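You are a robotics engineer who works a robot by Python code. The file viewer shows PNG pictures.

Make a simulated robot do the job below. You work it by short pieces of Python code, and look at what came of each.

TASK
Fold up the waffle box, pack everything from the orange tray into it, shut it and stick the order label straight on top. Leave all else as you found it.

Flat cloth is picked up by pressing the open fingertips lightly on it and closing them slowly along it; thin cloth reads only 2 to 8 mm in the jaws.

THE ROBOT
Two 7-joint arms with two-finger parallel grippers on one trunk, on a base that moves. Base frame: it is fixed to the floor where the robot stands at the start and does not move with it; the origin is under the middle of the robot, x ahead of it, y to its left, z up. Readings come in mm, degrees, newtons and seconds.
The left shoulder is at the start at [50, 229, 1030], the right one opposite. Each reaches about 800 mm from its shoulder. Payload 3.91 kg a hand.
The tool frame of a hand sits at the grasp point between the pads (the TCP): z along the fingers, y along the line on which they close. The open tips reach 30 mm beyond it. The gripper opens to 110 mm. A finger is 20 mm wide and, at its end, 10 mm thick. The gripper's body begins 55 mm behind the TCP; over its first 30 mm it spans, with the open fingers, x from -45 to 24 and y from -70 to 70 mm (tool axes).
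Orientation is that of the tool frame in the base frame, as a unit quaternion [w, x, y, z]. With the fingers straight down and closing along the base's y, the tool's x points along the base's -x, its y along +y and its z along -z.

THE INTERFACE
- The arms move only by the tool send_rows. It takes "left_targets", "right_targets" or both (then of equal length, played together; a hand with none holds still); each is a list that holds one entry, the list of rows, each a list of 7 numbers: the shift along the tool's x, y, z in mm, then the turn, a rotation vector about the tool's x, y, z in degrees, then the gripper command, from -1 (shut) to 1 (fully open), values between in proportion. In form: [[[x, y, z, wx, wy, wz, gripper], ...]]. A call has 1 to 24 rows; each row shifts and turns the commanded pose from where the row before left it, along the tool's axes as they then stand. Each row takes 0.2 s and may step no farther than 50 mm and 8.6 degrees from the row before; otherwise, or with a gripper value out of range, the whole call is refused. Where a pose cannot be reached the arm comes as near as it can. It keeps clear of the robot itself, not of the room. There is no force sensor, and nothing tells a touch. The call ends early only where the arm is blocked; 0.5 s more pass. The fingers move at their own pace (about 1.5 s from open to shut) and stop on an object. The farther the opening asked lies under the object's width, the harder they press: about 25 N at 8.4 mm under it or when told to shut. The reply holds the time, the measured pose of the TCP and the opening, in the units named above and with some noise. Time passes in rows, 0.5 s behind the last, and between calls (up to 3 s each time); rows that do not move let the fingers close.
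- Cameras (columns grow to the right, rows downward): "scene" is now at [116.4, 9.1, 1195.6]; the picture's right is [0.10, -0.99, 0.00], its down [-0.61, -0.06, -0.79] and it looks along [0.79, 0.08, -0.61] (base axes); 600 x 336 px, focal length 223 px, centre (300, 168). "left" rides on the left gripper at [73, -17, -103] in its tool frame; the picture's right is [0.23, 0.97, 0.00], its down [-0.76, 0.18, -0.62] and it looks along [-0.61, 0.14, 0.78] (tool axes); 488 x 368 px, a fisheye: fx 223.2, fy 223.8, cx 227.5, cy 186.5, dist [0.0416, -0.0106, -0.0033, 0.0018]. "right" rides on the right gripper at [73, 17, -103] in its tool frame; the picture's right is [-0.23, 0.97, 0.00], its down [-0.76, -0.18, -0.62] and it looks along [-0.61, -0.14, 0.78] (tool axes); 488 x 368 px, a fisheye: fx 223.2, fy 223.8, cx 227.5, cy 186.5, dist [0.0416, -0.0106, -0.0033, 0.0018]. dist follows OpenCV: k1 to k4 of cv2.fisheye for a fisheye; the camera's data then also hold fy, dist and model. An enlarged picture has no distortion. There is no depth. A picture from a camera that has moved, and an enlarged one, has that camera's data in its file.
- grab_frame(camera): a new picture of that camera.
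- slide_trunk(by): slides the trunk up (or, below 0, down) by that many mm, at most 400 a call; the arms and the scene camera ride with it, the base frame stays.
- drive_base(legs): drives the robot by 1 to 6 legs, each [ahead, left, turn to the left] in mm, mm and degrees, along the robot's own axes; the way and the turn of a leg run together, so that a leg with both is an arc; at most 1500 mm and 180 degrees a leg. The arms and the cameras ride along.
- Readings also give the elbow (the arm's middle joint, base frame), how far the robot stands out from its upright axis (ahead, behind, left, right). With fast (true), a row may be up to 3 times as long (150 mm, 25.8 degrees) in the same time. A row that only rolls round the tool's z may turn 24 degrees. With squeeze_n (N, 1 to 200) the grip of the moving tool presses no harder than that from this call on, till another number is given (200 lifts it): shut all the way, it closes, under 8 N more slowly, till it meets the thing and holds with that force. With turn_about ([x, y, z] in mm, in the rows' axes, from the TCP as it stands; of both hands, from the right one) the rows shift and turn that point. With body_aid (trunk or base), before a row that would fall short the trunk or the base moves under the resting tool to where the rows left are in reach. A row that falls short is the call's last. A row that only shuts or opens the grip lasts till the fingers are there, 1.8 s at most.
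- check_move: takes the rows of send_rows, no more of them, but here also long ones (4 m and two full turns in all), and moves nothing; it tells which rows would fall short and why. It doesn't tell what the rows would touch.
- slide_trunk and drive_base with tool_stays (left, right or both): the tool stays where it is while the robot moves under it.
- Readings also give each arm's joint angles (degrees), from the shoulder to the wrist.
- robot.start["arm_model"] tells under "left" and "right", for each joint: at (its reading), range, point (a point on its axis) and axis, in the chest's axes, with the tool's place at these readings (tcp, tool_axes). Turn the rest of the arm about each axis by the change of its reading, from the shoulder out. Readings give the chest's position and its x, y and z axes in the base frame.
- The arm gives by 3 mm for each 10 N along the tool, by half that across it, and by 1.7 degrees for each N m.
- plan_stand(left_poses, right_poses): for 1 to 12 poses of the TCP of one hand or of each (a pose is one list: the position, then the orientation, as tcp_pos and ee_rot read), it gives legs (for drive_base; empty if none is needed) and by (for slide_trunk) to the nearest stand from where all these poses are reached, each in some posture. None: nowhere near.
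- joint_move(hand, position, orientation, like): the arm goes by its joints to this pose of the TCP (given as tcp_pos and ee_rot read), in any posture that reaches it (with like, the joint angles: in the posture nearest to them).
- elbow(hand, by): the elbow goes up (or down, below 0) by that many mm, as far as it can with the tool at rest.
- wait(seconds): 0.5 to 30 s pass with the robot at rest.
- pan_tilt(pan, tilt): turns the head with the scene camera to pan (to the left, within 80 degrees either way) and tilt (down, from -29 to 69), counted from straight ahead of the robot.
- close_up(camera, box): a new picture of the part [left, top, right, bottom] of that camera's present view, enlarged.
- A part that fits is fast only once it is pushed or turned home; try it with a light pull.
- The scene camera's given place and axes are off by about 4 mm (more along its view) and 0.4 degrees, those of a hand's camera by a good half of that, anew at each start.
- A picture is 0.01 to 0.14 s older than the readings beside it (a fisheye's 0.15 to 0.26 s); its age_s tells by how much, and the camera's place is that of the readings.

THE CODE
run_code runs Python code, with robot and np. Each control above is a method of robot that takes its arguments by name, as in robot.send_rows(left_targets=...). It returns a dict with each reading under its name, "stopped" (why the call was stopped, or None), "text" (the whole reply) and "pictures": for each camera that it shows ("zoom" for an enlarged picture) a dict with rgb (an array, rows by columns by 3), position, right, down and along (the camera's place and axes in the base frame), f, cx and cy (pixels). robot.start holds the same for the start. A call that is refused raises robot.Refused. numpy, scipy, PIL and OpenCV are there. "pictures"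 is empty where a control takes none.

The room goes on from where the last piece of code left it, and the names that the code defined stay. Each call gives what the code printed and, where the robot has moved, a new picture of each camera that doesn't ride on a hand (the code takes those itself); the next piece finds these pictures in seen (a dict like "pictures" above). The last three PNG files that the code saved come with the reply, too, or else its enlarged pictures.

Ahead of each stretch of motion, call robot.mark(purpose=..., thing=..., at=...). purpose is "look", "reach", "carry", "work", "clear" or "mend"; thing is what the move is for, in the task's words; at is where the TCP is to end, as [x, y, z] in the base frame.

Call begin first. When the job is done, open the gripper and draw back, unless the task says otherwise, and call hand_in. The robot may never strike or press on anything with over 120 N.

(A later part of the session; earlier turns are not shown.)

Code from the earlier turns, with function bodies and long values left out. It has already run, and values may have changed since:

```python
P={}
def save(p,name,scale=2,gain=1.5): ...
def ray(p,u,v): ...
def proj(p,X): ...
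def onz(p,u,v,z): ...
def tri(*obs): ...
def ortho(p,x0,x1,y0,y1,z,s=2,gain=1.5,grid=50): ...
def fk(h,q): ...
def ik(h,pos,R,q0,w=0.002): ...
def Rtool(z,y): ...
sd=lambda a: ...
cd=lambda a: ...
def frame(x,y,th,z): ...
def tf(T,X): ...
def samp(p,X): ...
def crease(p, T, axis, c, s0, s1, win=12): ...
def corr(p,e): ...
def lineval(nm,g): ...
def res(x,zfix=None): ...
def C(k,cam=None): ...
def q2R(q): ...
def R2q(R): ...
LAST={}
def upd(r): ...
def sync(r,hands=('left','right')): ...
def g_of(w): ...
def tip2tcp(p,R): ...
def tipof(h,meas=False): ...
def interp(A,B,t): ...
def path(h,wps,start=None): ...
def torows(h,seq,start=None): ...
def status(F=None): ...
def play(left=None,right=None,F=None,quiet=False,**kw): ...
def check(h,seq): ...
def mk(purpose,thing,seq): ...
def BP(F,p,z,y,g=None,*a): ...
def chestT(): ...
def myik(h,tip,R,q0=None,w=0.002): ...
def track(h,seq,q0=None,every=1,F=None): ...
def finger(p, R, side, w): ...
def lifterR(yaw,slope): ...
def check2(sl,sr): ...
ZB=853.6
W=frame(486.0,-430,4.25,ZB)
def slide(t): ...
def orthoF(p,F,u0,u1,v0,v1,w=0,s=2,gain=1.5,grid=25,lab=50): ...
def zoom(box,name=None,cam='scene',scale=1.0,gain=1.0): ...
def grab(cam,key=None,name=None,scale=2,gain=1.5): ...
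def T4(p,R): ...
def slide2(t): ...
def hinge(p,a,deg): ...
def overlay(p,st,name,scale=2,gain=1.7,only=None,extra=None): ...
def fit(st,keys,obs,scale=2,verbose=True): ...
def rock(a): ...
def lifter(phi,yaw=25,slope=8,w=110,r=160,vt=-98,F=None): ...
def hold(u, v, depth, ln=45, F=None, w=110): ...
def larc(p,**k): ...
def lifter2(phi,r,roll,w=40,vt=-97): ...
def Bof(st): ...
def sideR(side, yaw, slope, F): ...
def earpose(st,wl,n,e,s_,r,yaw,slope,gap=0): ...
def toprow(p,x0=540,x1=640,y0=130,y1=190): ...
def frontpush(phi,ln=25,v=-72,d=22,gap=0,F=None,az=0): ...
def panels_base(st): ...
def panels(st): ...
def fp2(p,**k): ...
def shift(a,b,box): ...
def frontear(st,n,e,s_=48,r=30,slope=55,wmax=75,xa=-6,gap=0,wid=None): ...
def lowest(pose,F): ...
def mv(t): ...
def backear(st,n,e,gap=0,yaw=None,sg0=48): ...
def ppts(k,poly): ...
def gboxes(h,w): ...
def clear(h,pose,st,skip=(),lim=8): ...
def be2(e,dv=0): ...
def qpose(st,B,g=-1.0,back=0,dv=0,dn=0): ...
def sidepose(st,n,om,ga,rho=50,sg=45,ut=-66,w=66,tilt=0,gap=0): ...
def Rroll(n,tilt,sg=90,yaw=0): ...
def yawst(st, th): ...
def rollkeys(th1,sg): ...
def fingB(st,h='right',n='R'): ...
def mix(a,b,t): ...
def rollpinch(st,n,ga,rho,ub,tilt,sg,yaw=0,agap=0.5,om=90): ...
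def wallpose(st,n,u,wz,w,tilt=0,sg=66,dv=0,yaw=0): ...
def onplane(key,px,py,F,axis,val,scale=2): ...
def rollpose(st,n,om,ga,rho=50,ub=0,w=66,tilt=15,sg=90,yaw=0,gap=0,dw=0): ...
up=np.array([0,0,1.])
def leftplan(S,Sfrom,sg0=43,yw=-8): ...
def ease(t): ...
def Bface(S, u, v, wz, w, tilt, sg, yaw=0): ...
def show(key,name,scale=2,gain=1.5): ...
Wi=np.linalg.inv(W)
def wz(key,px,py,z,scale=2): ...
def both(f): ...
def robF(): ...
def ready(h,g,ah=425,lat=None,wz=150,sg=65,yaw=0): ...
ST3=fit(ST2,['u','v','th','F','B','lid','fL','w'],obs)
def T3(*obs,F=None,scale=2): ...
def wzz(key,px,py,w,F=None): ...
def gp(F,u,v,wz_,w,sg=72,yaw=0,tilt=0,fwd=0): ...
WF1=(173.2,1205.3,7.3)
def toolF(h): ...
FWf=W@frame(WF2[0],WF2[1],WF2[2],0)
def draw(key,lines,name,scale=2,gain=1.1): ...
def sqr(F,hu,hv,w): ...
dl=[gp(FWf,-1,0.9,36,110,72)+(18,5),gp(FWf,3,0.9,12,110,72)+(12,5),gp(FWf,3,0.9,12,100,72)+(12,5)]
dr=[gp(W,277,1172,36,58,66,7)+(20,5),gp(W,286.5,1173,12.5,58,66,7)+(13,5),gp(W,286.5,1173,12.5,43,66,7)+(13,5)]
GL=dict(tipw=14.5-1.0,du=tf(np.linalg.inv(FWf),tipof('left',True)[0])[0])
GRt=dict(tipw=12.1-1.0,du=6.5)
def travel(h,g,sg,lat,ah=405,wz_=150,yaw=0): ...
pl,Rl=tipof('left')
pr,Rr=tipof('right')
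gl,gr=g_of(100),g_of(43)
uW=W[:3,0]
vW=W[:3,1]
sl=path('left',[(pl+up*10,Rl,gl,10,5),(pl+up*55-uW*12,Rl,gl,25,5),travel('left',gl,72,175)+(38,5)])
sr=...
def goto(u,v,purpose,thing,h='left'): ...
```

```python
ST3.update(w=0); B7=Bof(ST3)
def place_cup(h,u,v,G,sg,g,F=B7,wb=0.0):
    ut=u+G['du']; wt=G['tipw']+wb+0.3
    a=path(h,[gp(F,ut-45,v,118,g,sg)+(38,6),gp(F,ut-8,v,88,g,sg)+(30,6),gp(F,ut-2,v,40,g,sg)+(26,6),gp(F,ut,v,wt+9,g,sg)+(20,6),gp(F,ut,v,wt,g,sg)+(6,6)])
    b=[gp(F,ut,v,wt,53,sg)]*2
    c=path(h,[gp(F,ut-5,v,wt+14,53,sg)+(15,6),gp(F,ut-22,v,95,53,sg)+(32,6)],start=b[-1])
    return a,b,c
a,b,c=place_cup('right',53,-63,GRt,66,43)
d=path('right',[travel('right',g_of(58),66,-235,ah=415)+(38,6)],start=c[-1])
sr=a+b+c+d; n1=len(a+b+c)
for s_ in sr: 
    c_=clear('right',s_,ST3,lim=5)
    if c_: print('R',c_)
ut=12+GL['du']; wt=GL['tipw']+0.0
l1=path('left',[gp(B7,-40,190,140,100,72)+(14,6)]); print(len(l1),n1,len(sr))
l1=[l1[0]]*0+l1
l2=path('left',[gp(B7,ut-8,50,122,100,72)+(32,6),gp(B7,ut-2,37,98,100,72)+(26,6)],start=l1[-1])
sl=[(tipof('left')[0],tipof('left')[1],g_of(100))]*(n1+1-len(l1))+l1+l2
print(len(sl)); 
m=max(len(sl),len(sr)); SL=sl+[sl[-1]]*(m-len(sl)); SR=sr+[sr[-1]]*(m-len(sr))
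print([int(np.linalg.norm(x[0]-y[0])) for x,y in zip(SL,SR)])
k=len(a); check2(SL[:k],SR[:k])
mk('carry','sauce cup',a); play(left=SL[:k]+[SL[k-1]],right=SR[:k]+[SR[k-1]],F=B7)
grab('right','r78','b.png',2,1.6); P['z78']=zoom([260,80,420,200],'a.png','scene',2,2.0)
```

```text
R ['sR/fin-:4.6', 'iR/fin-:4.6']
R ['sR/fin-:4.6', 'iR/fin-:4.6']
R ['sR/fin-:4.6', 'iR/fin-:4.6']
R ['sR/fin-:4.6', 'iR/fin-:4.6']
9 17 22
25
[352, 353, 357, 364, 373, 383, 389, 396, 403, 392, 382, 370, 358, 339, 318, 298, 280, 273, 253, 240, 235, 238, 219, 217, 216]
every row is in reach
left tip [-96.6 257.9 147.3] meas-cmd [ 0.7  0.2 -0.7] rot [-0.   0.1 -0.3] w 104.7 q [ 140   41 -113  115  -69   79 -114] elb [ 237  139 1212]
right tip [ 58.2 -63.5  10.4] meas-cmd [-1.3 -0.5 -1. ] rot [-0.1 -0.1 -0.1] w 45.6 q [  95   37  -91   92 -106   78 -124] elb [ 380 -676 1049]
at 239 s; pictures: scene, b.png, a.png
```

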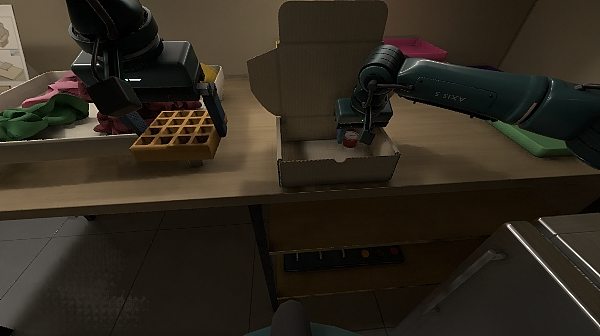

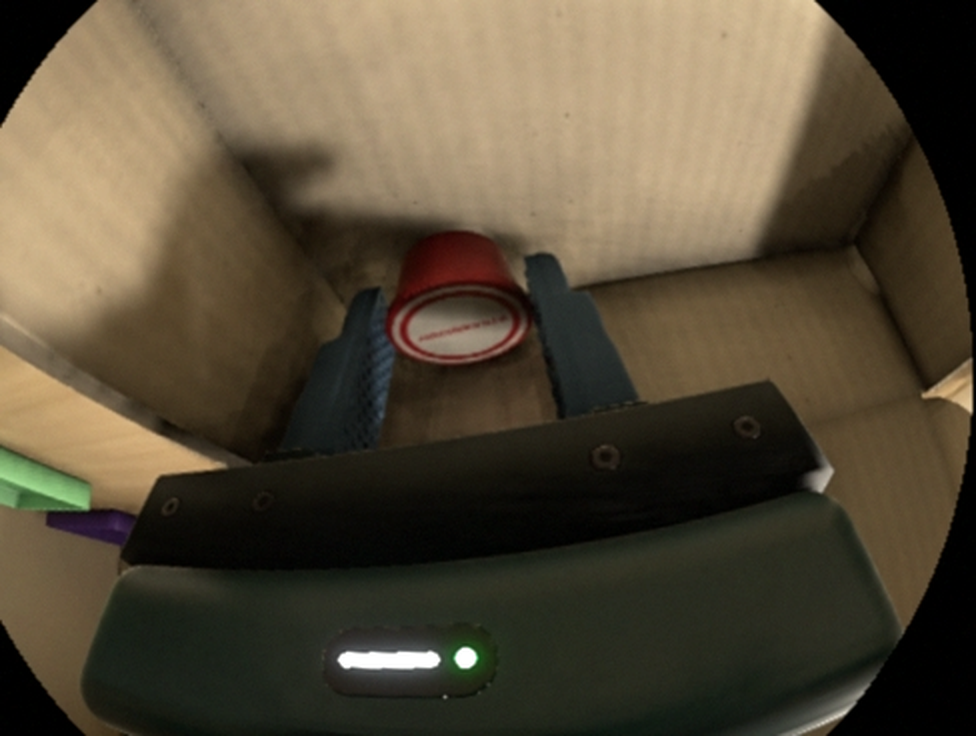

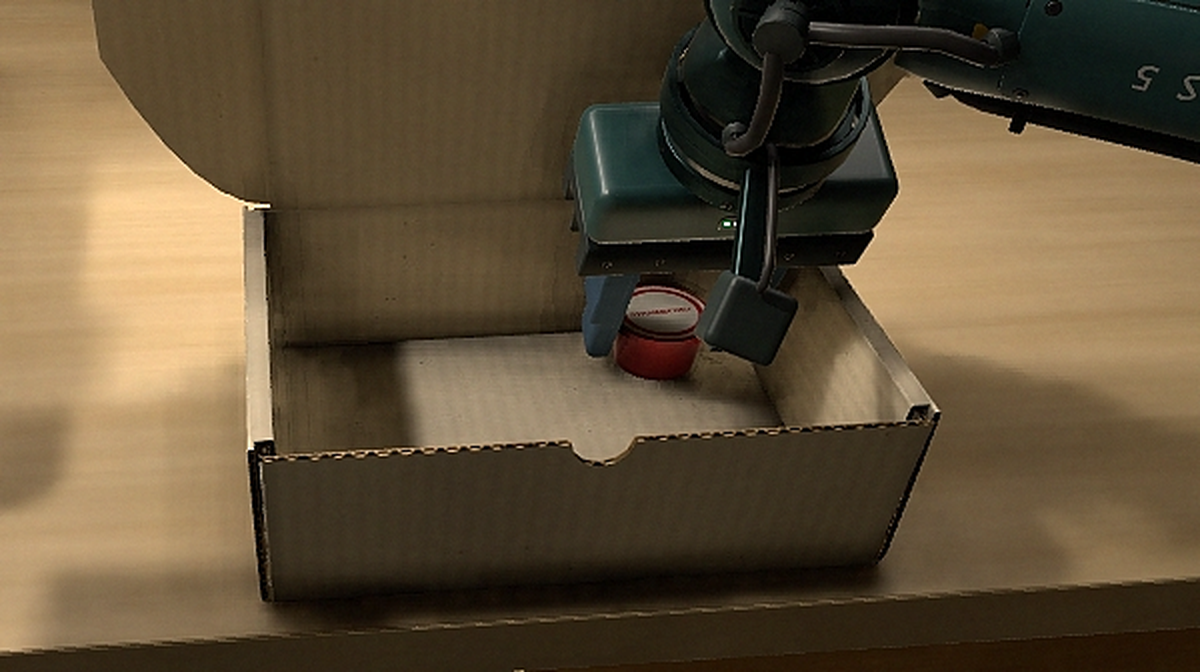

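```python
l3=path('left',[gp(B7,ut-1,36.5,45,100,72)+(20,6),gp(B7,ut,36.5,wt+8,100,72)+(14,6),gp(B7,ut,36.5,wt,100,72)+(5,6)],start=SL[-1])
for s_ in l2+l3: 
    c_=clear('left',s_,ST3,lim=5)
    if c_: print('L',c_)
mk('clear','sauce cup',SR); play(left=SL[k:n1],right=SR[k:n1],F=B7,quiet=True)
mk('carry','waffle',l3); play(left=SL[n1:]+l3[:1]*2,right=SR[n1:]+[SR[-1]]*2,F=B7)
grab('left','l79','b.png',2,1.6); overlay('l79',ST3,'b.png',gain=1.6); P['z79']=zoom([260,80,420,200],'a.png','scene',2,2.0)
```

```text
left tip [13.5 35.4 79.9] meas-cmd [ 1.6 -1.4 -0.5] rot [-0.1  0.  -0.1] w 104.7 q [ 120   -3 -112   69  -70   74 -112] elb [ 360  -83 1174]
right tip [-112.2 -133.9  149. ] meas-cmd [ 0.6 -1.2 -1. ] rot [-0.2  0.1 -0.1] w 57.7 q [ 113   60  -79  123  -85   99 -117] elb [ 285 -769 1099]
at 243 s; pictures: scene, b.png, a.png
```

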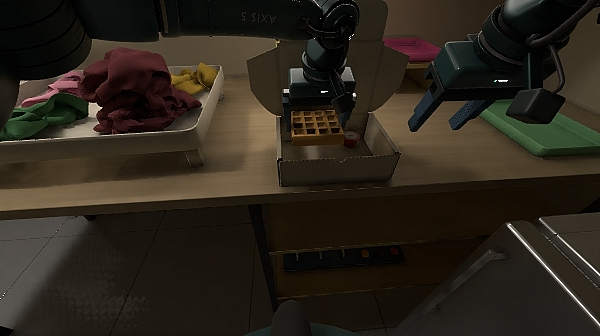

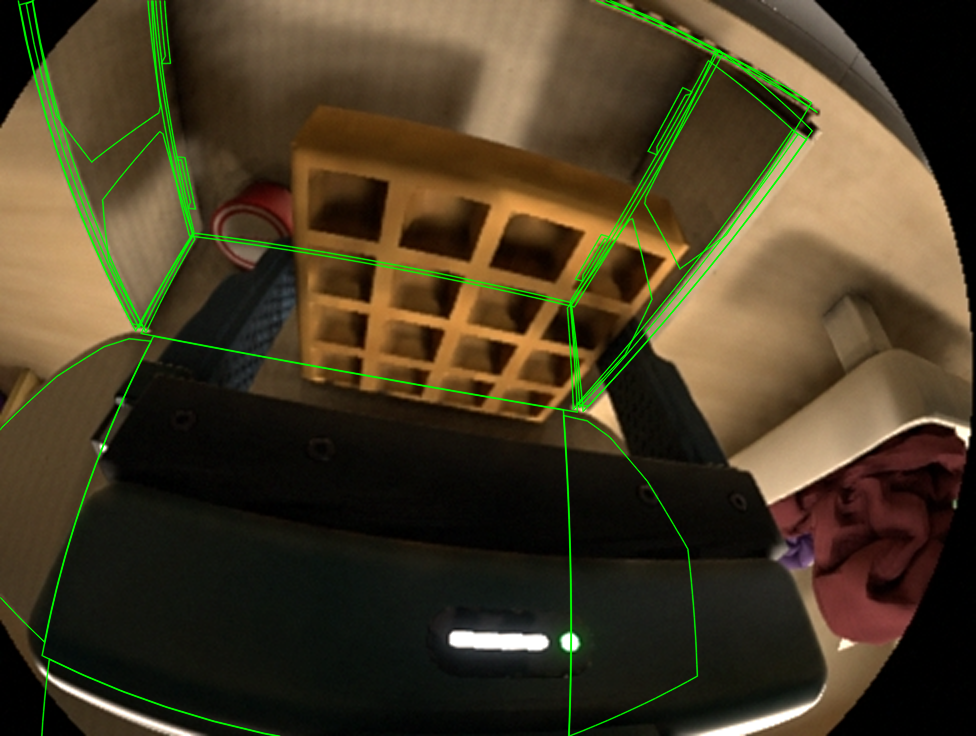

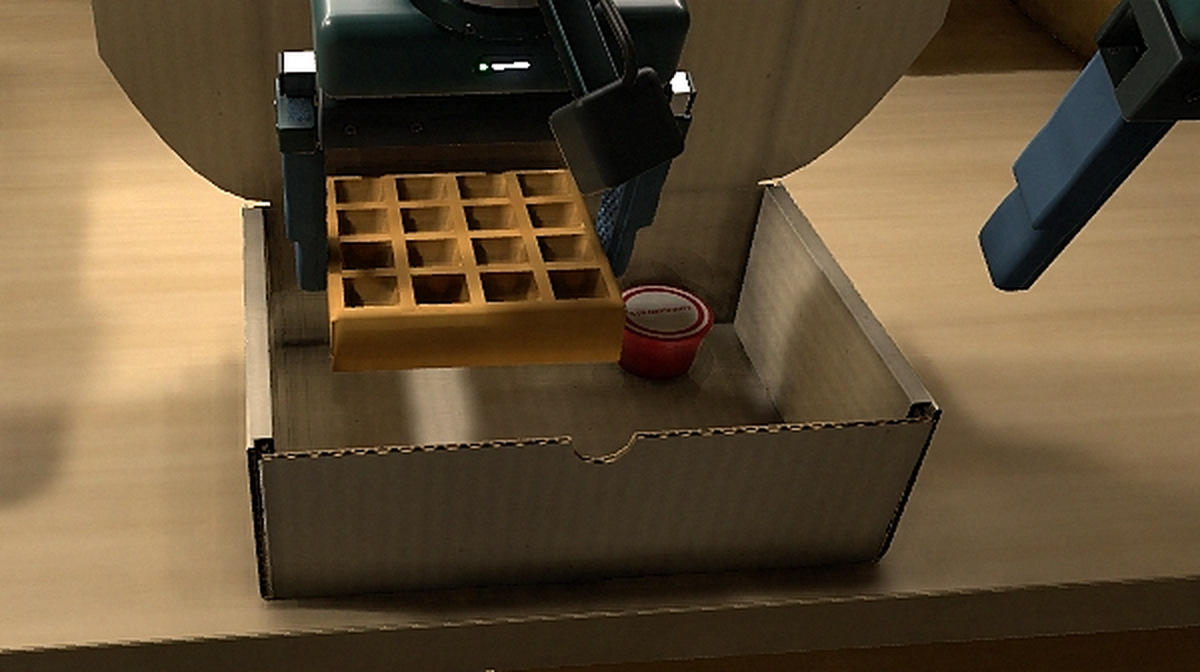

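```python
b=[gp(B7,ut,36.5,wt,110,72)]*2
c=path('left',[gp(B7,ut-3,36.5,wt+14,110,72)+(14,6),gp(B7,ut-18,36.5,100,110,72)+(28,6),travel('left',1.0,72,110,ah=415)+(38,6)],start=b[-1])
mk('carry','waffle',l3); play(left=l3[1:]+[l3[-1]],F=B7)
mk('clear','waffle',c); play(left=b+c,F=B7)
P['z80']=zoom([260,80,420,200],'a.png','scene',2,2.0); grab('right','r80','b.png',2,1.6)
```

```text
left tip [14.7 34.9 13.3] meas-cmd [ 1.1 -1.6 -0.2] rot [-0.1  0.  -0.2] w 104.7 q [ 115   -4 -117   72  -74   67 -108] elb [ 369  -84 1151]
right tip [-112.2 -133.8  149.1] meas-cmd [ 0.6 -1.1 -0.9] rot [-0.2  0.1 -0.1] w 57.7 q [ 113   60  -79  123  -85   99 -117] elb [ 283 -770 1100]
left tip [-107.7  211.2  149.3] meas-cmd [-1.2 -0.9 -0.7] rot [-0.1  0.   0.2] w 109.9 q [ 140   34 -111  113  -66   78 -107] elb [ 256  107 1232]
right tip [-112.2 -134.1  148.8] meas-cmd [ 0.6 -1.4 -1.2] rot [-0.2  0.1 -0.1] w 57.7 q [ 113   61  -79  123  -85   99 -117] elb [ 284 -769 1098]
at 248 s; pictures: scene, a.png, b.png
```

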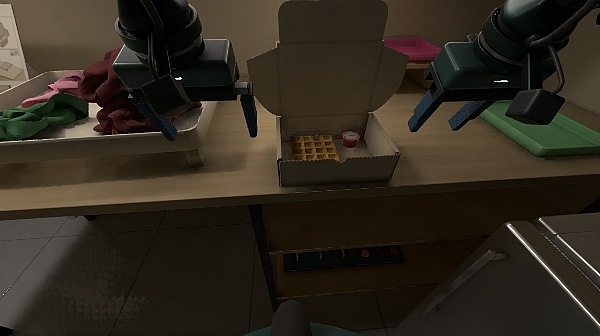

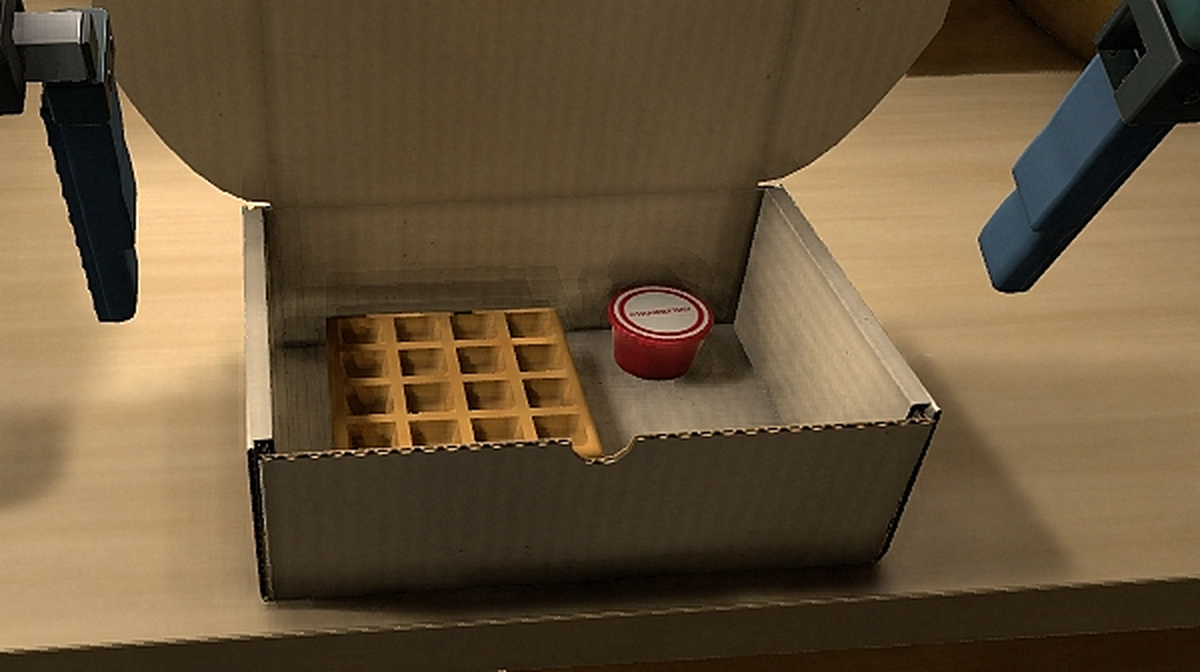

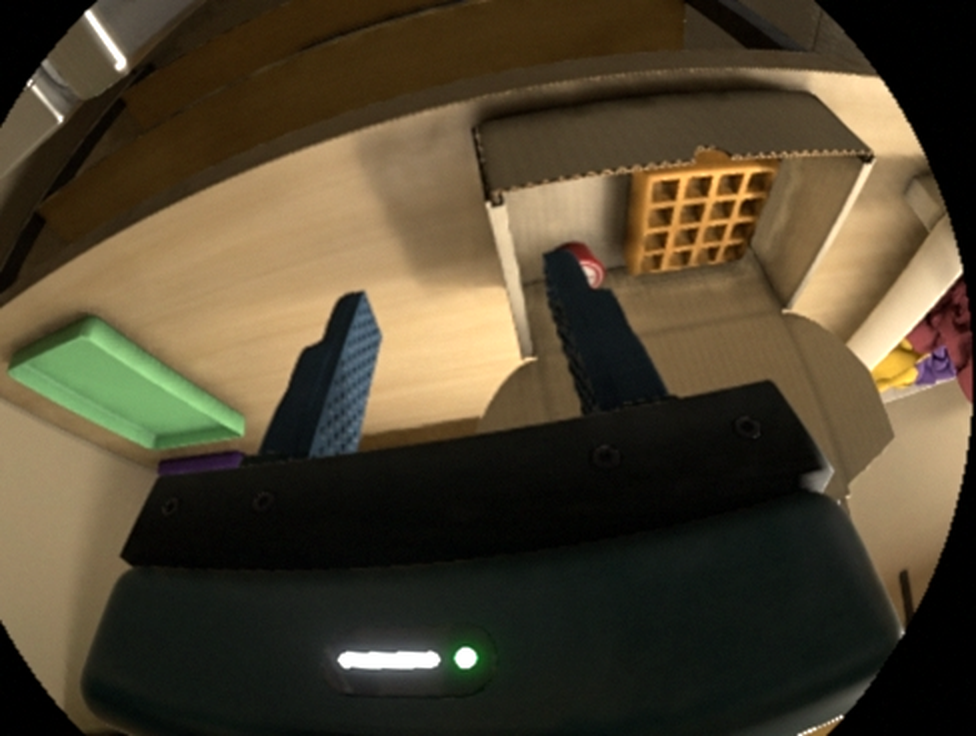

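```python
goto(-400,1222,'reach','waffle and sauce cup')
FW1=W@frame(WF1[0],WF1[1],WF1[2],0)
sl=path('left',[gp(W,105,1255,110,110,72,5)+(38,6),gp(FW1,-6,0,52,110,72)+(28,6)])
check('left',sl)
mk('reach','waffle',sl); play(left=sl+[sl[-1]],F=FW1)
grab('left','l81','a.png',2,1.1); draw('l81',[sqr(FW1,52.4,52.4,26.5),sqr(FW1,52.4,52.4,4)],'a.png')
grab('right','r81','b.png',2,1.1)
```

```text
None [0.7, 766.7, 2.6] 257.0 [-395.3 1229.4    0. ] 109.9 57.7
left every row is in reach
left tip [-6.5  0.2 51.4] meas-cmd [-0.5  0.2 -0.6] rot [-0.   0.2 -0.2] w 109.9 q [ 118    3 -116   72  -73   72 -108] elb [ 319 1007 1165]
right tip [-185.6 -201.2  148.4] meas-cmd [ 0.2  1.4 -1.4] rot [-0.   0.   0.1] w 57.7 q [ 113   61  -79  123  -85   99 -117] elb [ 232  289 1101]
at 259 s; pictures: scene, a.png, b.png
```

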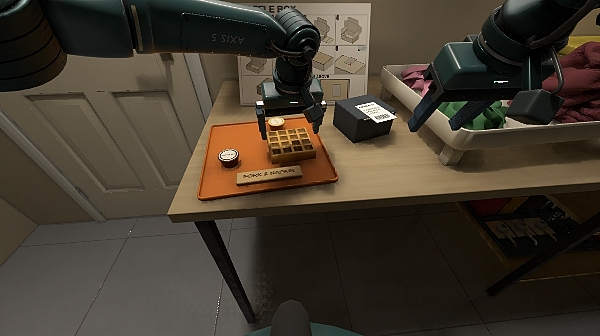

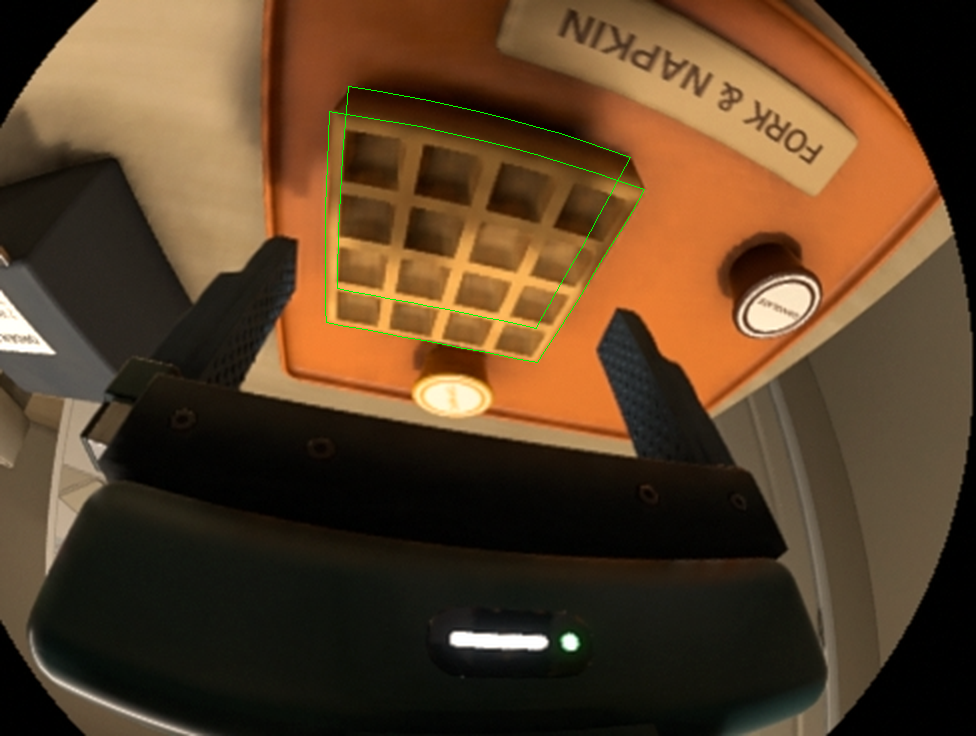

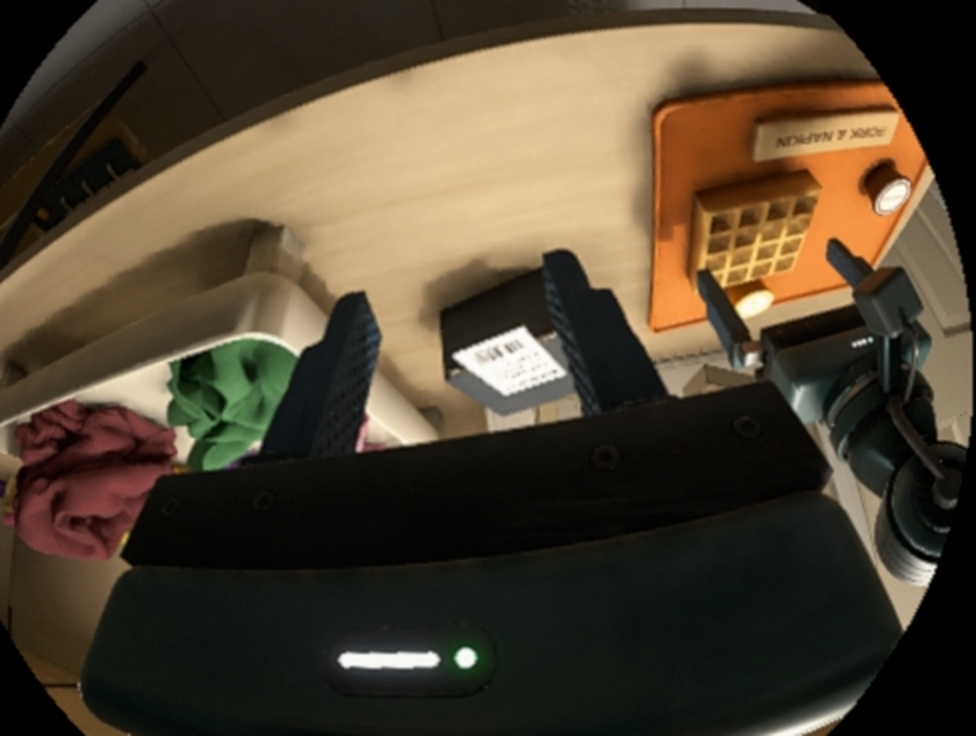

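```python
P['zr81']=zoom([205,130,300,215],None,'right'); P['z81']=zoom([325,85,405,150],None,'scene')
dl=[gp(FW1,-1,0.9,36,110,72)+(18,5),gp(FW1,3,1.0,12,110,72)+(12,5),gp(FW1,3,1.0,12,100,72)+(12,5)]
sl=path('left',dl)
mk('reach','waffle',sl); play(left=sl+[sl[-1]],F=FW1)
t_=tf(np.linalg.inv(FW1),tipof('left',True)[0]); GL=dict(tipw=t_[2]-1,du=t_[0]); print(GL)
assert 102<LAST['left_width']<107
pl,Rl=tipof('left')
sl=path('left',[(pl+up*10,Rl,gl,10,5),(pl+up*55-uW*12+vW*10,Rl,gl,25,5),(pl+up*100-uW*70+vW*110,Rl,gl,38,5),travel('left',gl,72,175,ah=395)+(38,5)])
sr=path('right',[gp(W,120,1090,140,58,66,6)+(30,6),gp(W,215,1200,95,58,66,8)+(36,6),gp(W,259,1235.5,55,58,66,8)+(28,6)])
sr=[(tipof('right')[0],tipof('right')[1],g_of(58))]*2+sr
m=max(len(sl),len(sr)); SL=sl+[sl[-1]]*(m-len(sl)); SR=sr+[sr[-1]]*(m-len(sr))
print([int(np.linalg.norm(x[0]-y[0])) for x,y in zip(SL,SR)], [int((x[0]-y[0])@vW) for x,y in zip(SL,SR)]); check2(SL,SR)
```

```text
left tip [ 2.4  1.5 11.3] meas-cmd [-0.6  0.5 -0.7] rot [0.  0.1 0.2] w 104.8 q [ 113    2 -118   72  -76   68 -106] elb [ 328 1004 1147]
right tip [-185.6 -201.4  148.2] meas-cmd [ 0.1  1.2 -1.6] rot [-0.   0.   0.1] w 57.7 q [ 113   61  -79  123  -85   99 -117] elb [ 232  289 1101]
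{'tipw': np.float64(10.255737626290056), 'du': np.float64(2.3884455522305643)}
[305, 297, 267, 255, 247, 244, 246, 249, 256, 272, 295, 291, 290, 296, 304, 313] [225, 230, 217, 224, 231, 238, 244, 245, 242, 239, 236, 214, 192, 181, 169, 157]
every row is in reach
at 261 s; pictures: scene, 464_zoom.png, 465_zoom.png
```

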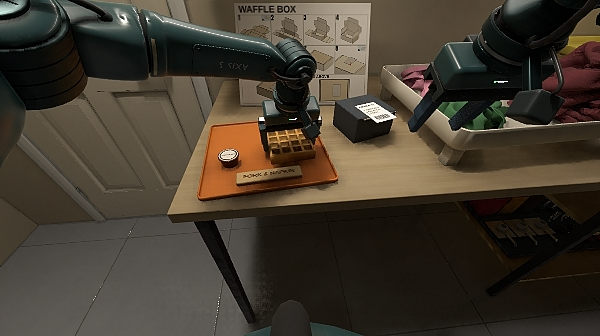

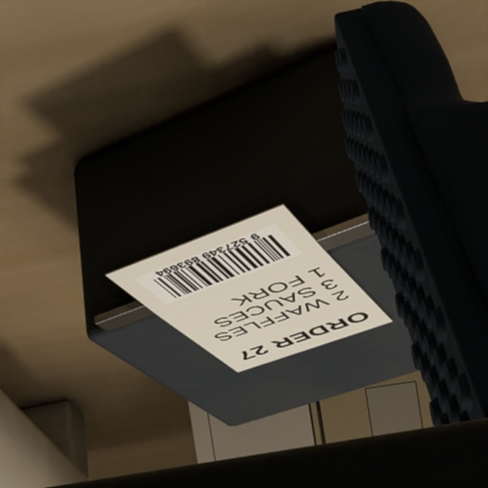

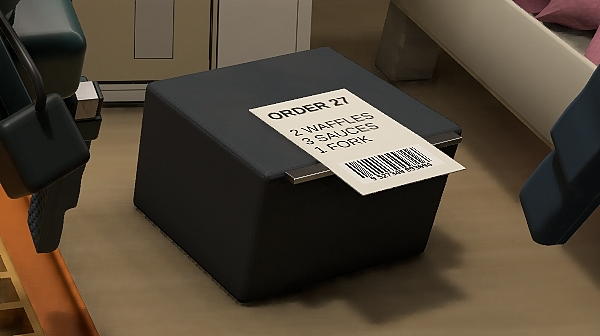

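```python
mk('reach','sauce cup',SR); play(left=SL+[SL[-1]],right=SR+[SR[-1]],F=W)
grab('right','r82','b.png',2,1.1); grab('left','l82','a.png',2,1.1)
```

```text
left tip [   3.  1394.   149.2] meas-cmd [-1.6  1.1 -0.8] rot [-0.2  0.3  0.2] w 104.8 q [ 144   47 -113  121  -67   82 -113] elb [ 168 1219 1204]
right tip [ 256.8 1237.    53.4] meas-cmd [-2.2  1.5 -1.6] rot [-0.1 -0.2  0.3] w 57.7 q [  98    0  -88   49 -101   78 -139] elb [ 370  577 1072]
at 265 s; pictures: scene, b.png, a.png
```

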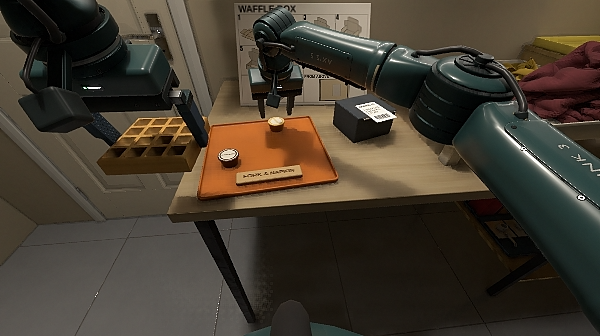

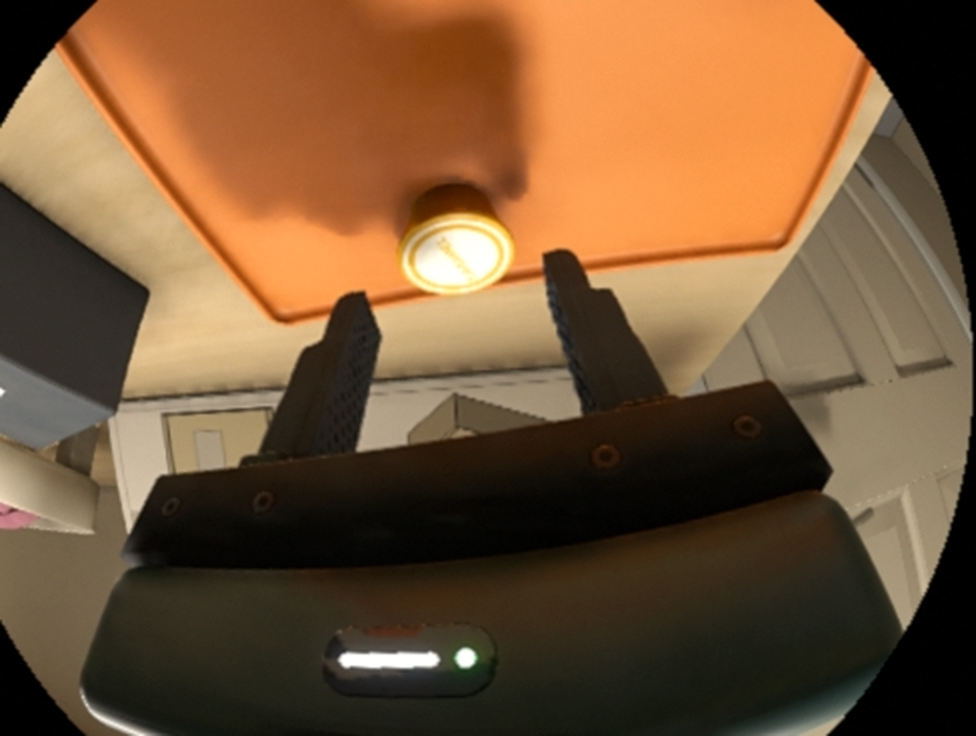

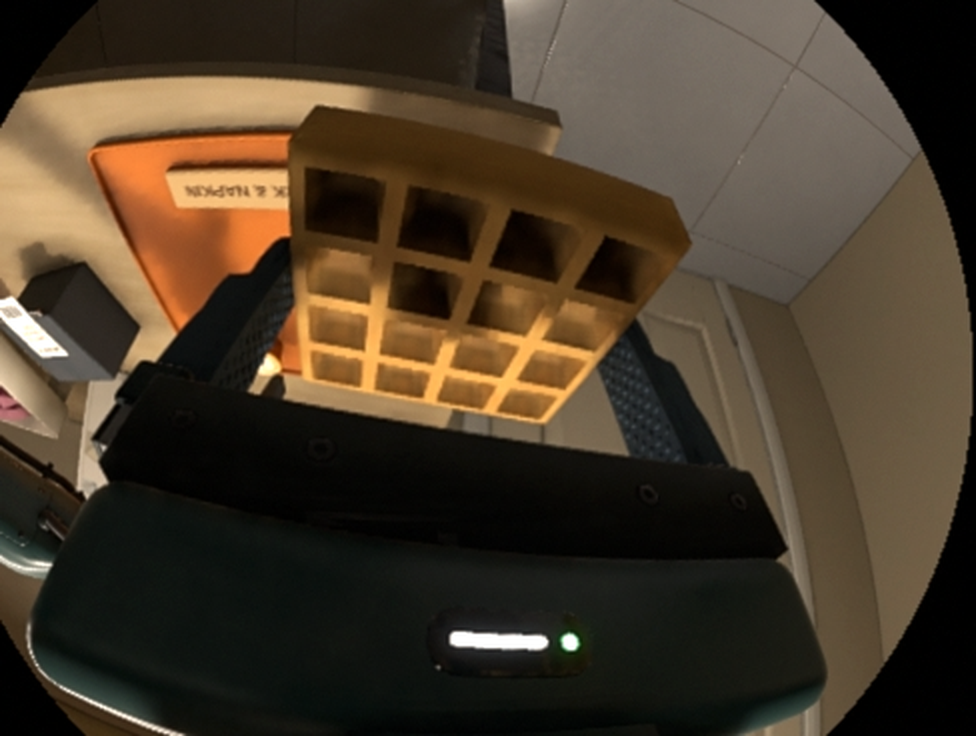

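```python
c_=wzz('r82',457,254,29); print(c_)
tu,tv=c_[0]+7.9+1.6,c_[1]+2-1.2
sr=path('right',[gp(W,tu-9.5,tv-1,36,58,66,8)+(20,5),gp(W,tu,tv,13.2,58,66,8)+(13,5),gp(W,tu,tv,13.2,42.5,66,8)+(13,5)])
mk('reach','sauce cup',sr); play(right=sr+[sr[-1]],F=W)
grab('right','r83','a.png',2,1.1)
assert 44<LAST['right_width']<48
GRt=dict(tipw=tf(Wi,tipof('right',True)[0])[2]-1,du=6.5)
pr,Rr=tipof('right'); gr=g_of(42.5)
sr=path('right',[(pr+up*10,Rr,gr,10,5),(pr+up*55-uW*12,Rr,gr,25,5),(pr+up*110-uW*110-vW*55,Rr,gr,38,5),travel('right',gr,66,-180,ah=395)+(38,5)])
mk('carry','sauce cup',sr); play(right=sr,F=W)
grab('right','r84','b.png',2,1.1)
```

```text
[ 264.47 1237.01   29.  ]
left tip [   3.  1394.   149.3] meas-cmd [-1.6  1.1 -0.7] rot [-0.2  0.3  0.2] w 104.8 q [ 144   47 -113  121  -67   82 -113] elb [ 171 1219 1206]
right tip [ 272.6 1238.9   11.9] meas-cmd [-1.4  1.1 -1.3] rot [-0.1 -0.2  0.3] w 45.9 q [  94   -4  -90   43 -102   74 -142] elb [ 368  592 1050]
left tip [   3.1 1394.5  149.1] meas-cmd [-1.5  1.5 -0.9] rot [0.  0.4 0.2] w 104.8 q [ 144   47 -113  121  -67   82 -113] elb [ 171 1219 1206]
right tip [  -5.  1039.2  147.5] meas-cmd [ 0.6  1.1 -2.5] rot [-0.2  0.2  0.4] w 45.8 q [ 113   51  -77  126  -83  100 -105] elb [ 266  318 1117]
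at 269 s; pictures: scene, a.png, b.png
```

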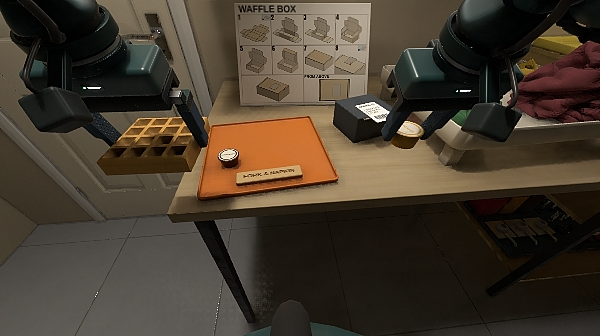

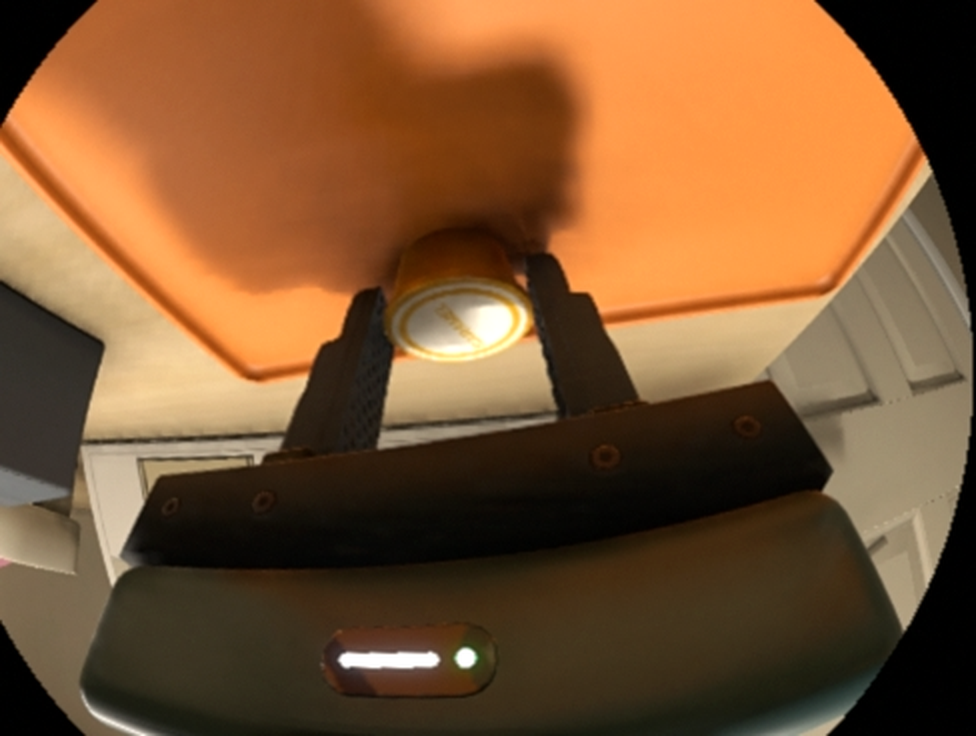

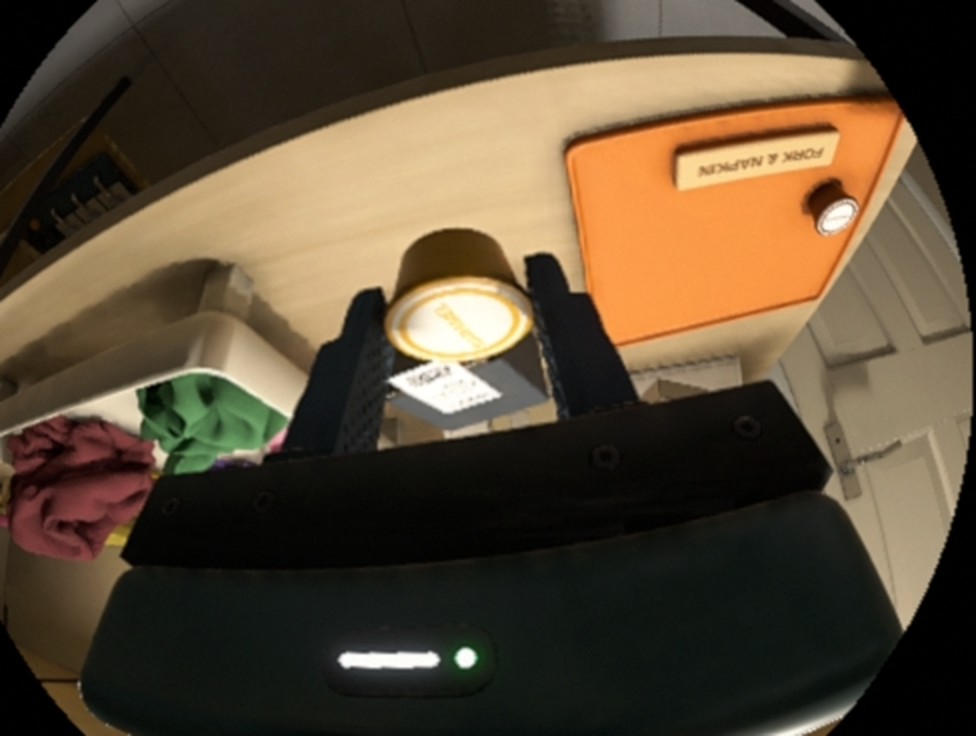

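```python
goto(-420,165,'carry','waffle and sauce cup')
P['z85']=zoom([260,80,420,200],'a.png','scene',2,2.0)
def circ(F,u,v,w,r): return [tf(F,np.array([u+r*cd(a),v+r*sd(a),w])) for a in range(0,361,30)]
def boxlines(st):
    Ts,Os=panels(st); L=[]
    for k in ('F','B','oL','oR','lid'):
        o=list(Os[k])+[Os[k][0]]; L.append([tf(Ts[k],np.array([a,b,0.])) for a,b in o])
    return L
FWb=B7@frame(13,35,0,0)
draw('z85',boxlines(ST3)+[sqr(FWb,52.4,52.4,25.5),circ(B7,52,-63.5,27,23)],'a.png',gain=2)
grab('right','r85','b.png',2,1.6); draw('r85',boxlines(ST3)+[sqr(FWb,52.4,52.4,25.5),circ(B7,52,-63.5,27,23)],'b.png',gain=1.6)
```

```text
None [58.7, -289.6, 2.8] 279.2 [-415.7  171.7    0. ] 104.8 45.8
at 279 s; pictures: scene, a.png, b.png
```

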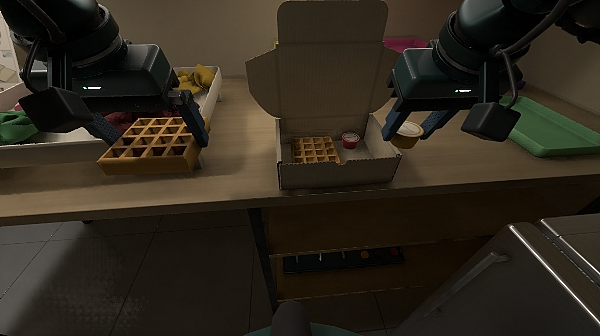

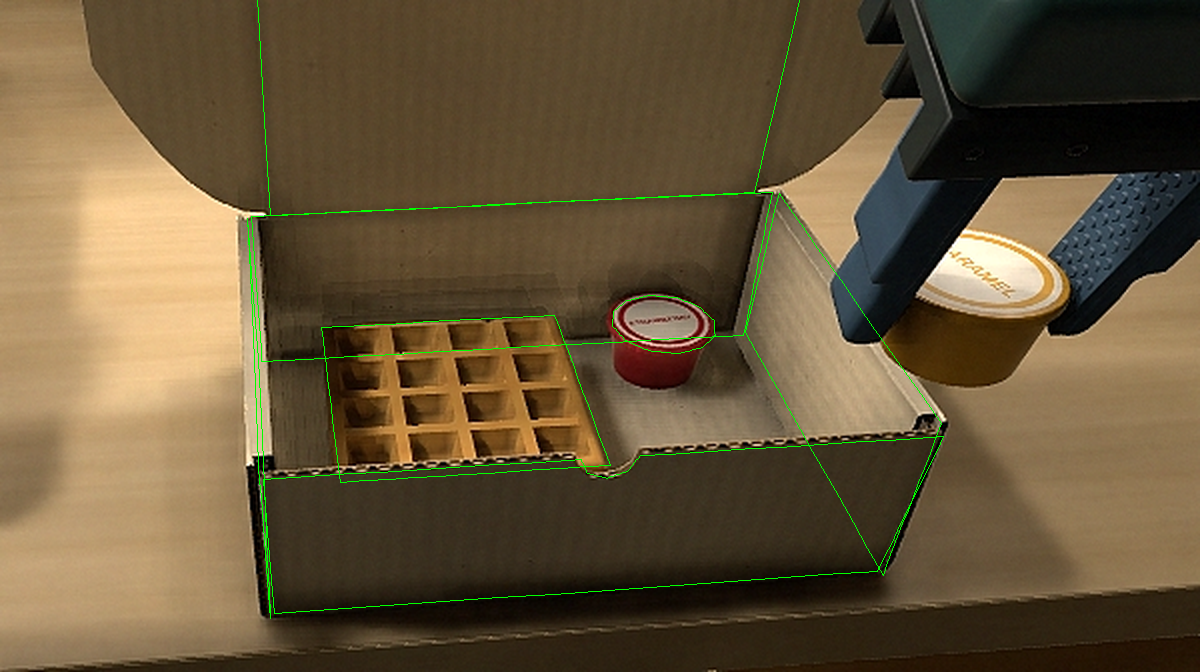

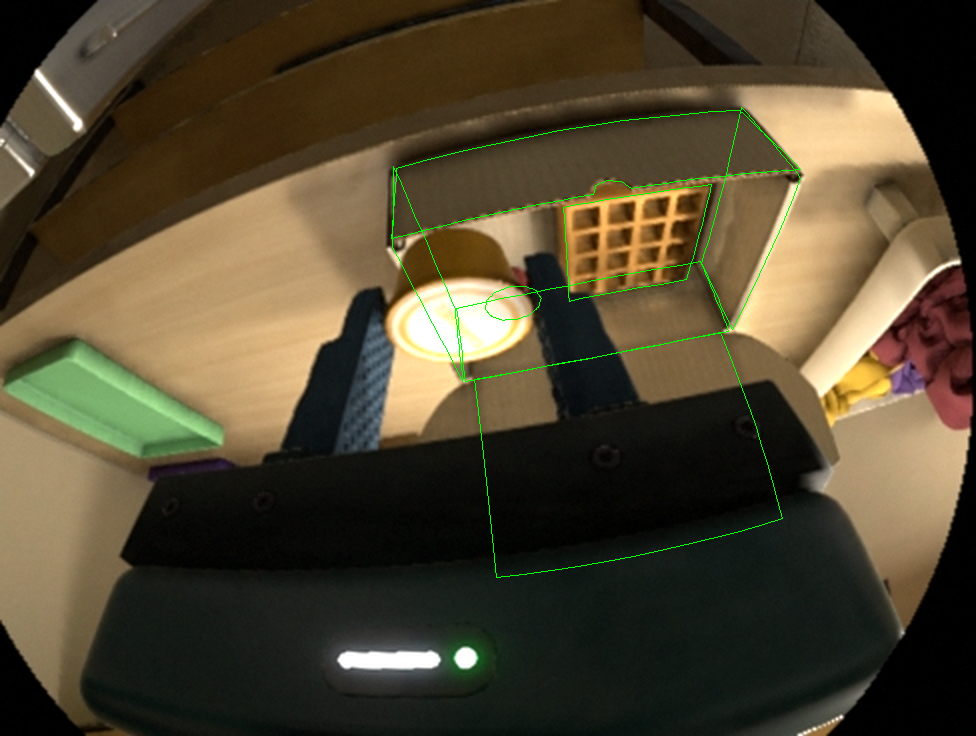

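```python
def place_cup(h,u,v,G,sg,g,F=B7,wb=0.0):
    ut=u+G['du']; wt=G['tipw']+wb+0.8
    a=path(h,[gp(F,ut-25,v,116,g,sg)+(36,6),gp(F,ut-5,v,88,g,sg)+(30,6),gp(F,ut-2,v,40,g,sg)+(26,6),gp(F,ut,v,wt+9,g,sg)+(20,6),gp(F,ut,v,wt,g,sg)+(6,6)])
    b=[gp(F,ut,v,wt,53,sg)]*2
    c=path(h,[gp(F,ut-4,v,wt+14,53,sg)+(15,6),gp(F,ut-15,v,95,53,sg)+(32,6)],start=b[-1])
    return a,b,c
a,b,c=place_cup('right',4,-63.5,GRt,66,42.5)
d=path('right',[travel('right',g_of(58),66,-235,ah=400)+(38,6)],start=c[-1])
sr=a+[a[-1]]+b+c+d; n1=len(a+b+c)+1; k=len(a)+1
ut=12.5+GL['du']; wt=28+11.5
l1=path('left',[gp(B7,-40,190,140,100,72)+(14,6)])
l2=path('left',[gp(B7,ut-8,50,122,100,72)+(32,6),gp(B7,ut-2,36.5,98,100,72)+(26,6),gp(B7,ut-1,36,72,100,72)+(26,6)],start=l1[-1])
sl=[(tipof('left')[0],tipof('left')[1],g_of(100))]*(n1+1-len(l1))+l1+l2
m=max(len(sl),len(sr)); SL=sl+[sl[-1]]*(m-len(sl)); SR=sr+[sr[-1]]*(m-len(sr))
print([int(np.linalg.norm(x[0]-y[0])) for x,y in zip(SL,SR)])
mk('carry','sauce cup',a); play(left=SL[:k],right=SR[:k],F=B7)
grab('right','r86','b.png',2,1.6)
mk('clear','sauce cup',SR); play(left=SL[k:n1],right=SR[k:n1],F=B7,quiet=True)
mk('carry','waffle',l2); play(left=SL[n1:]+[SL[-1]],right=SR[n1:]+[SR[-1]],F=B7)
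grab('left','l86','c.png',2,1.6); P['z86']=zoom([260,80,420,200],'a.png','scene',2,2.0)
```

```text
[352, 351, 353, 358, 362, 368, 373, 380, 386, 388, 378, 366, 355, 343, 325, 306, 287, 270, 272, 262, 259, 263, 243, 225, 223, 222, 225, 230]
left tip [-100.1  258.9  148.1] meas-cmd [-0.   0.5  0.2] rot [-0.   0.1 -0.3] w 104.8 q [ 141   42 -113  117  -68   80 -112] elb [ 246  143 1212]
right tip [  9.6 -63.2  11.6] meas-cmd [-0.9  0.3 -0.1] rot [ 0.1 -0.2 -0.3] w 45.8 q [  95   43  -90  107 -107   81 -116] elb [ 367 -700 1054]
left tip [14.  35.2 71.2] meas-cmd [ 0.2 -0.8 -0.8] rot [-0.1 -0.1  0.1] w 104.8 q [ 120   -3 -113   72  -70   72 -110] elb [ 373  -79 1177]
right tip [-122.3 -132.1  149.6] meas-cmd [-0.4  0.4 -0.4] rot [-0.   0.1  0. ] w 57.9 q [ 112   62  -77  126  -84  100 -116] elb [ 282 -768 1095]
at 286 s; pictures: scene, b.png, c.png, a.png
```

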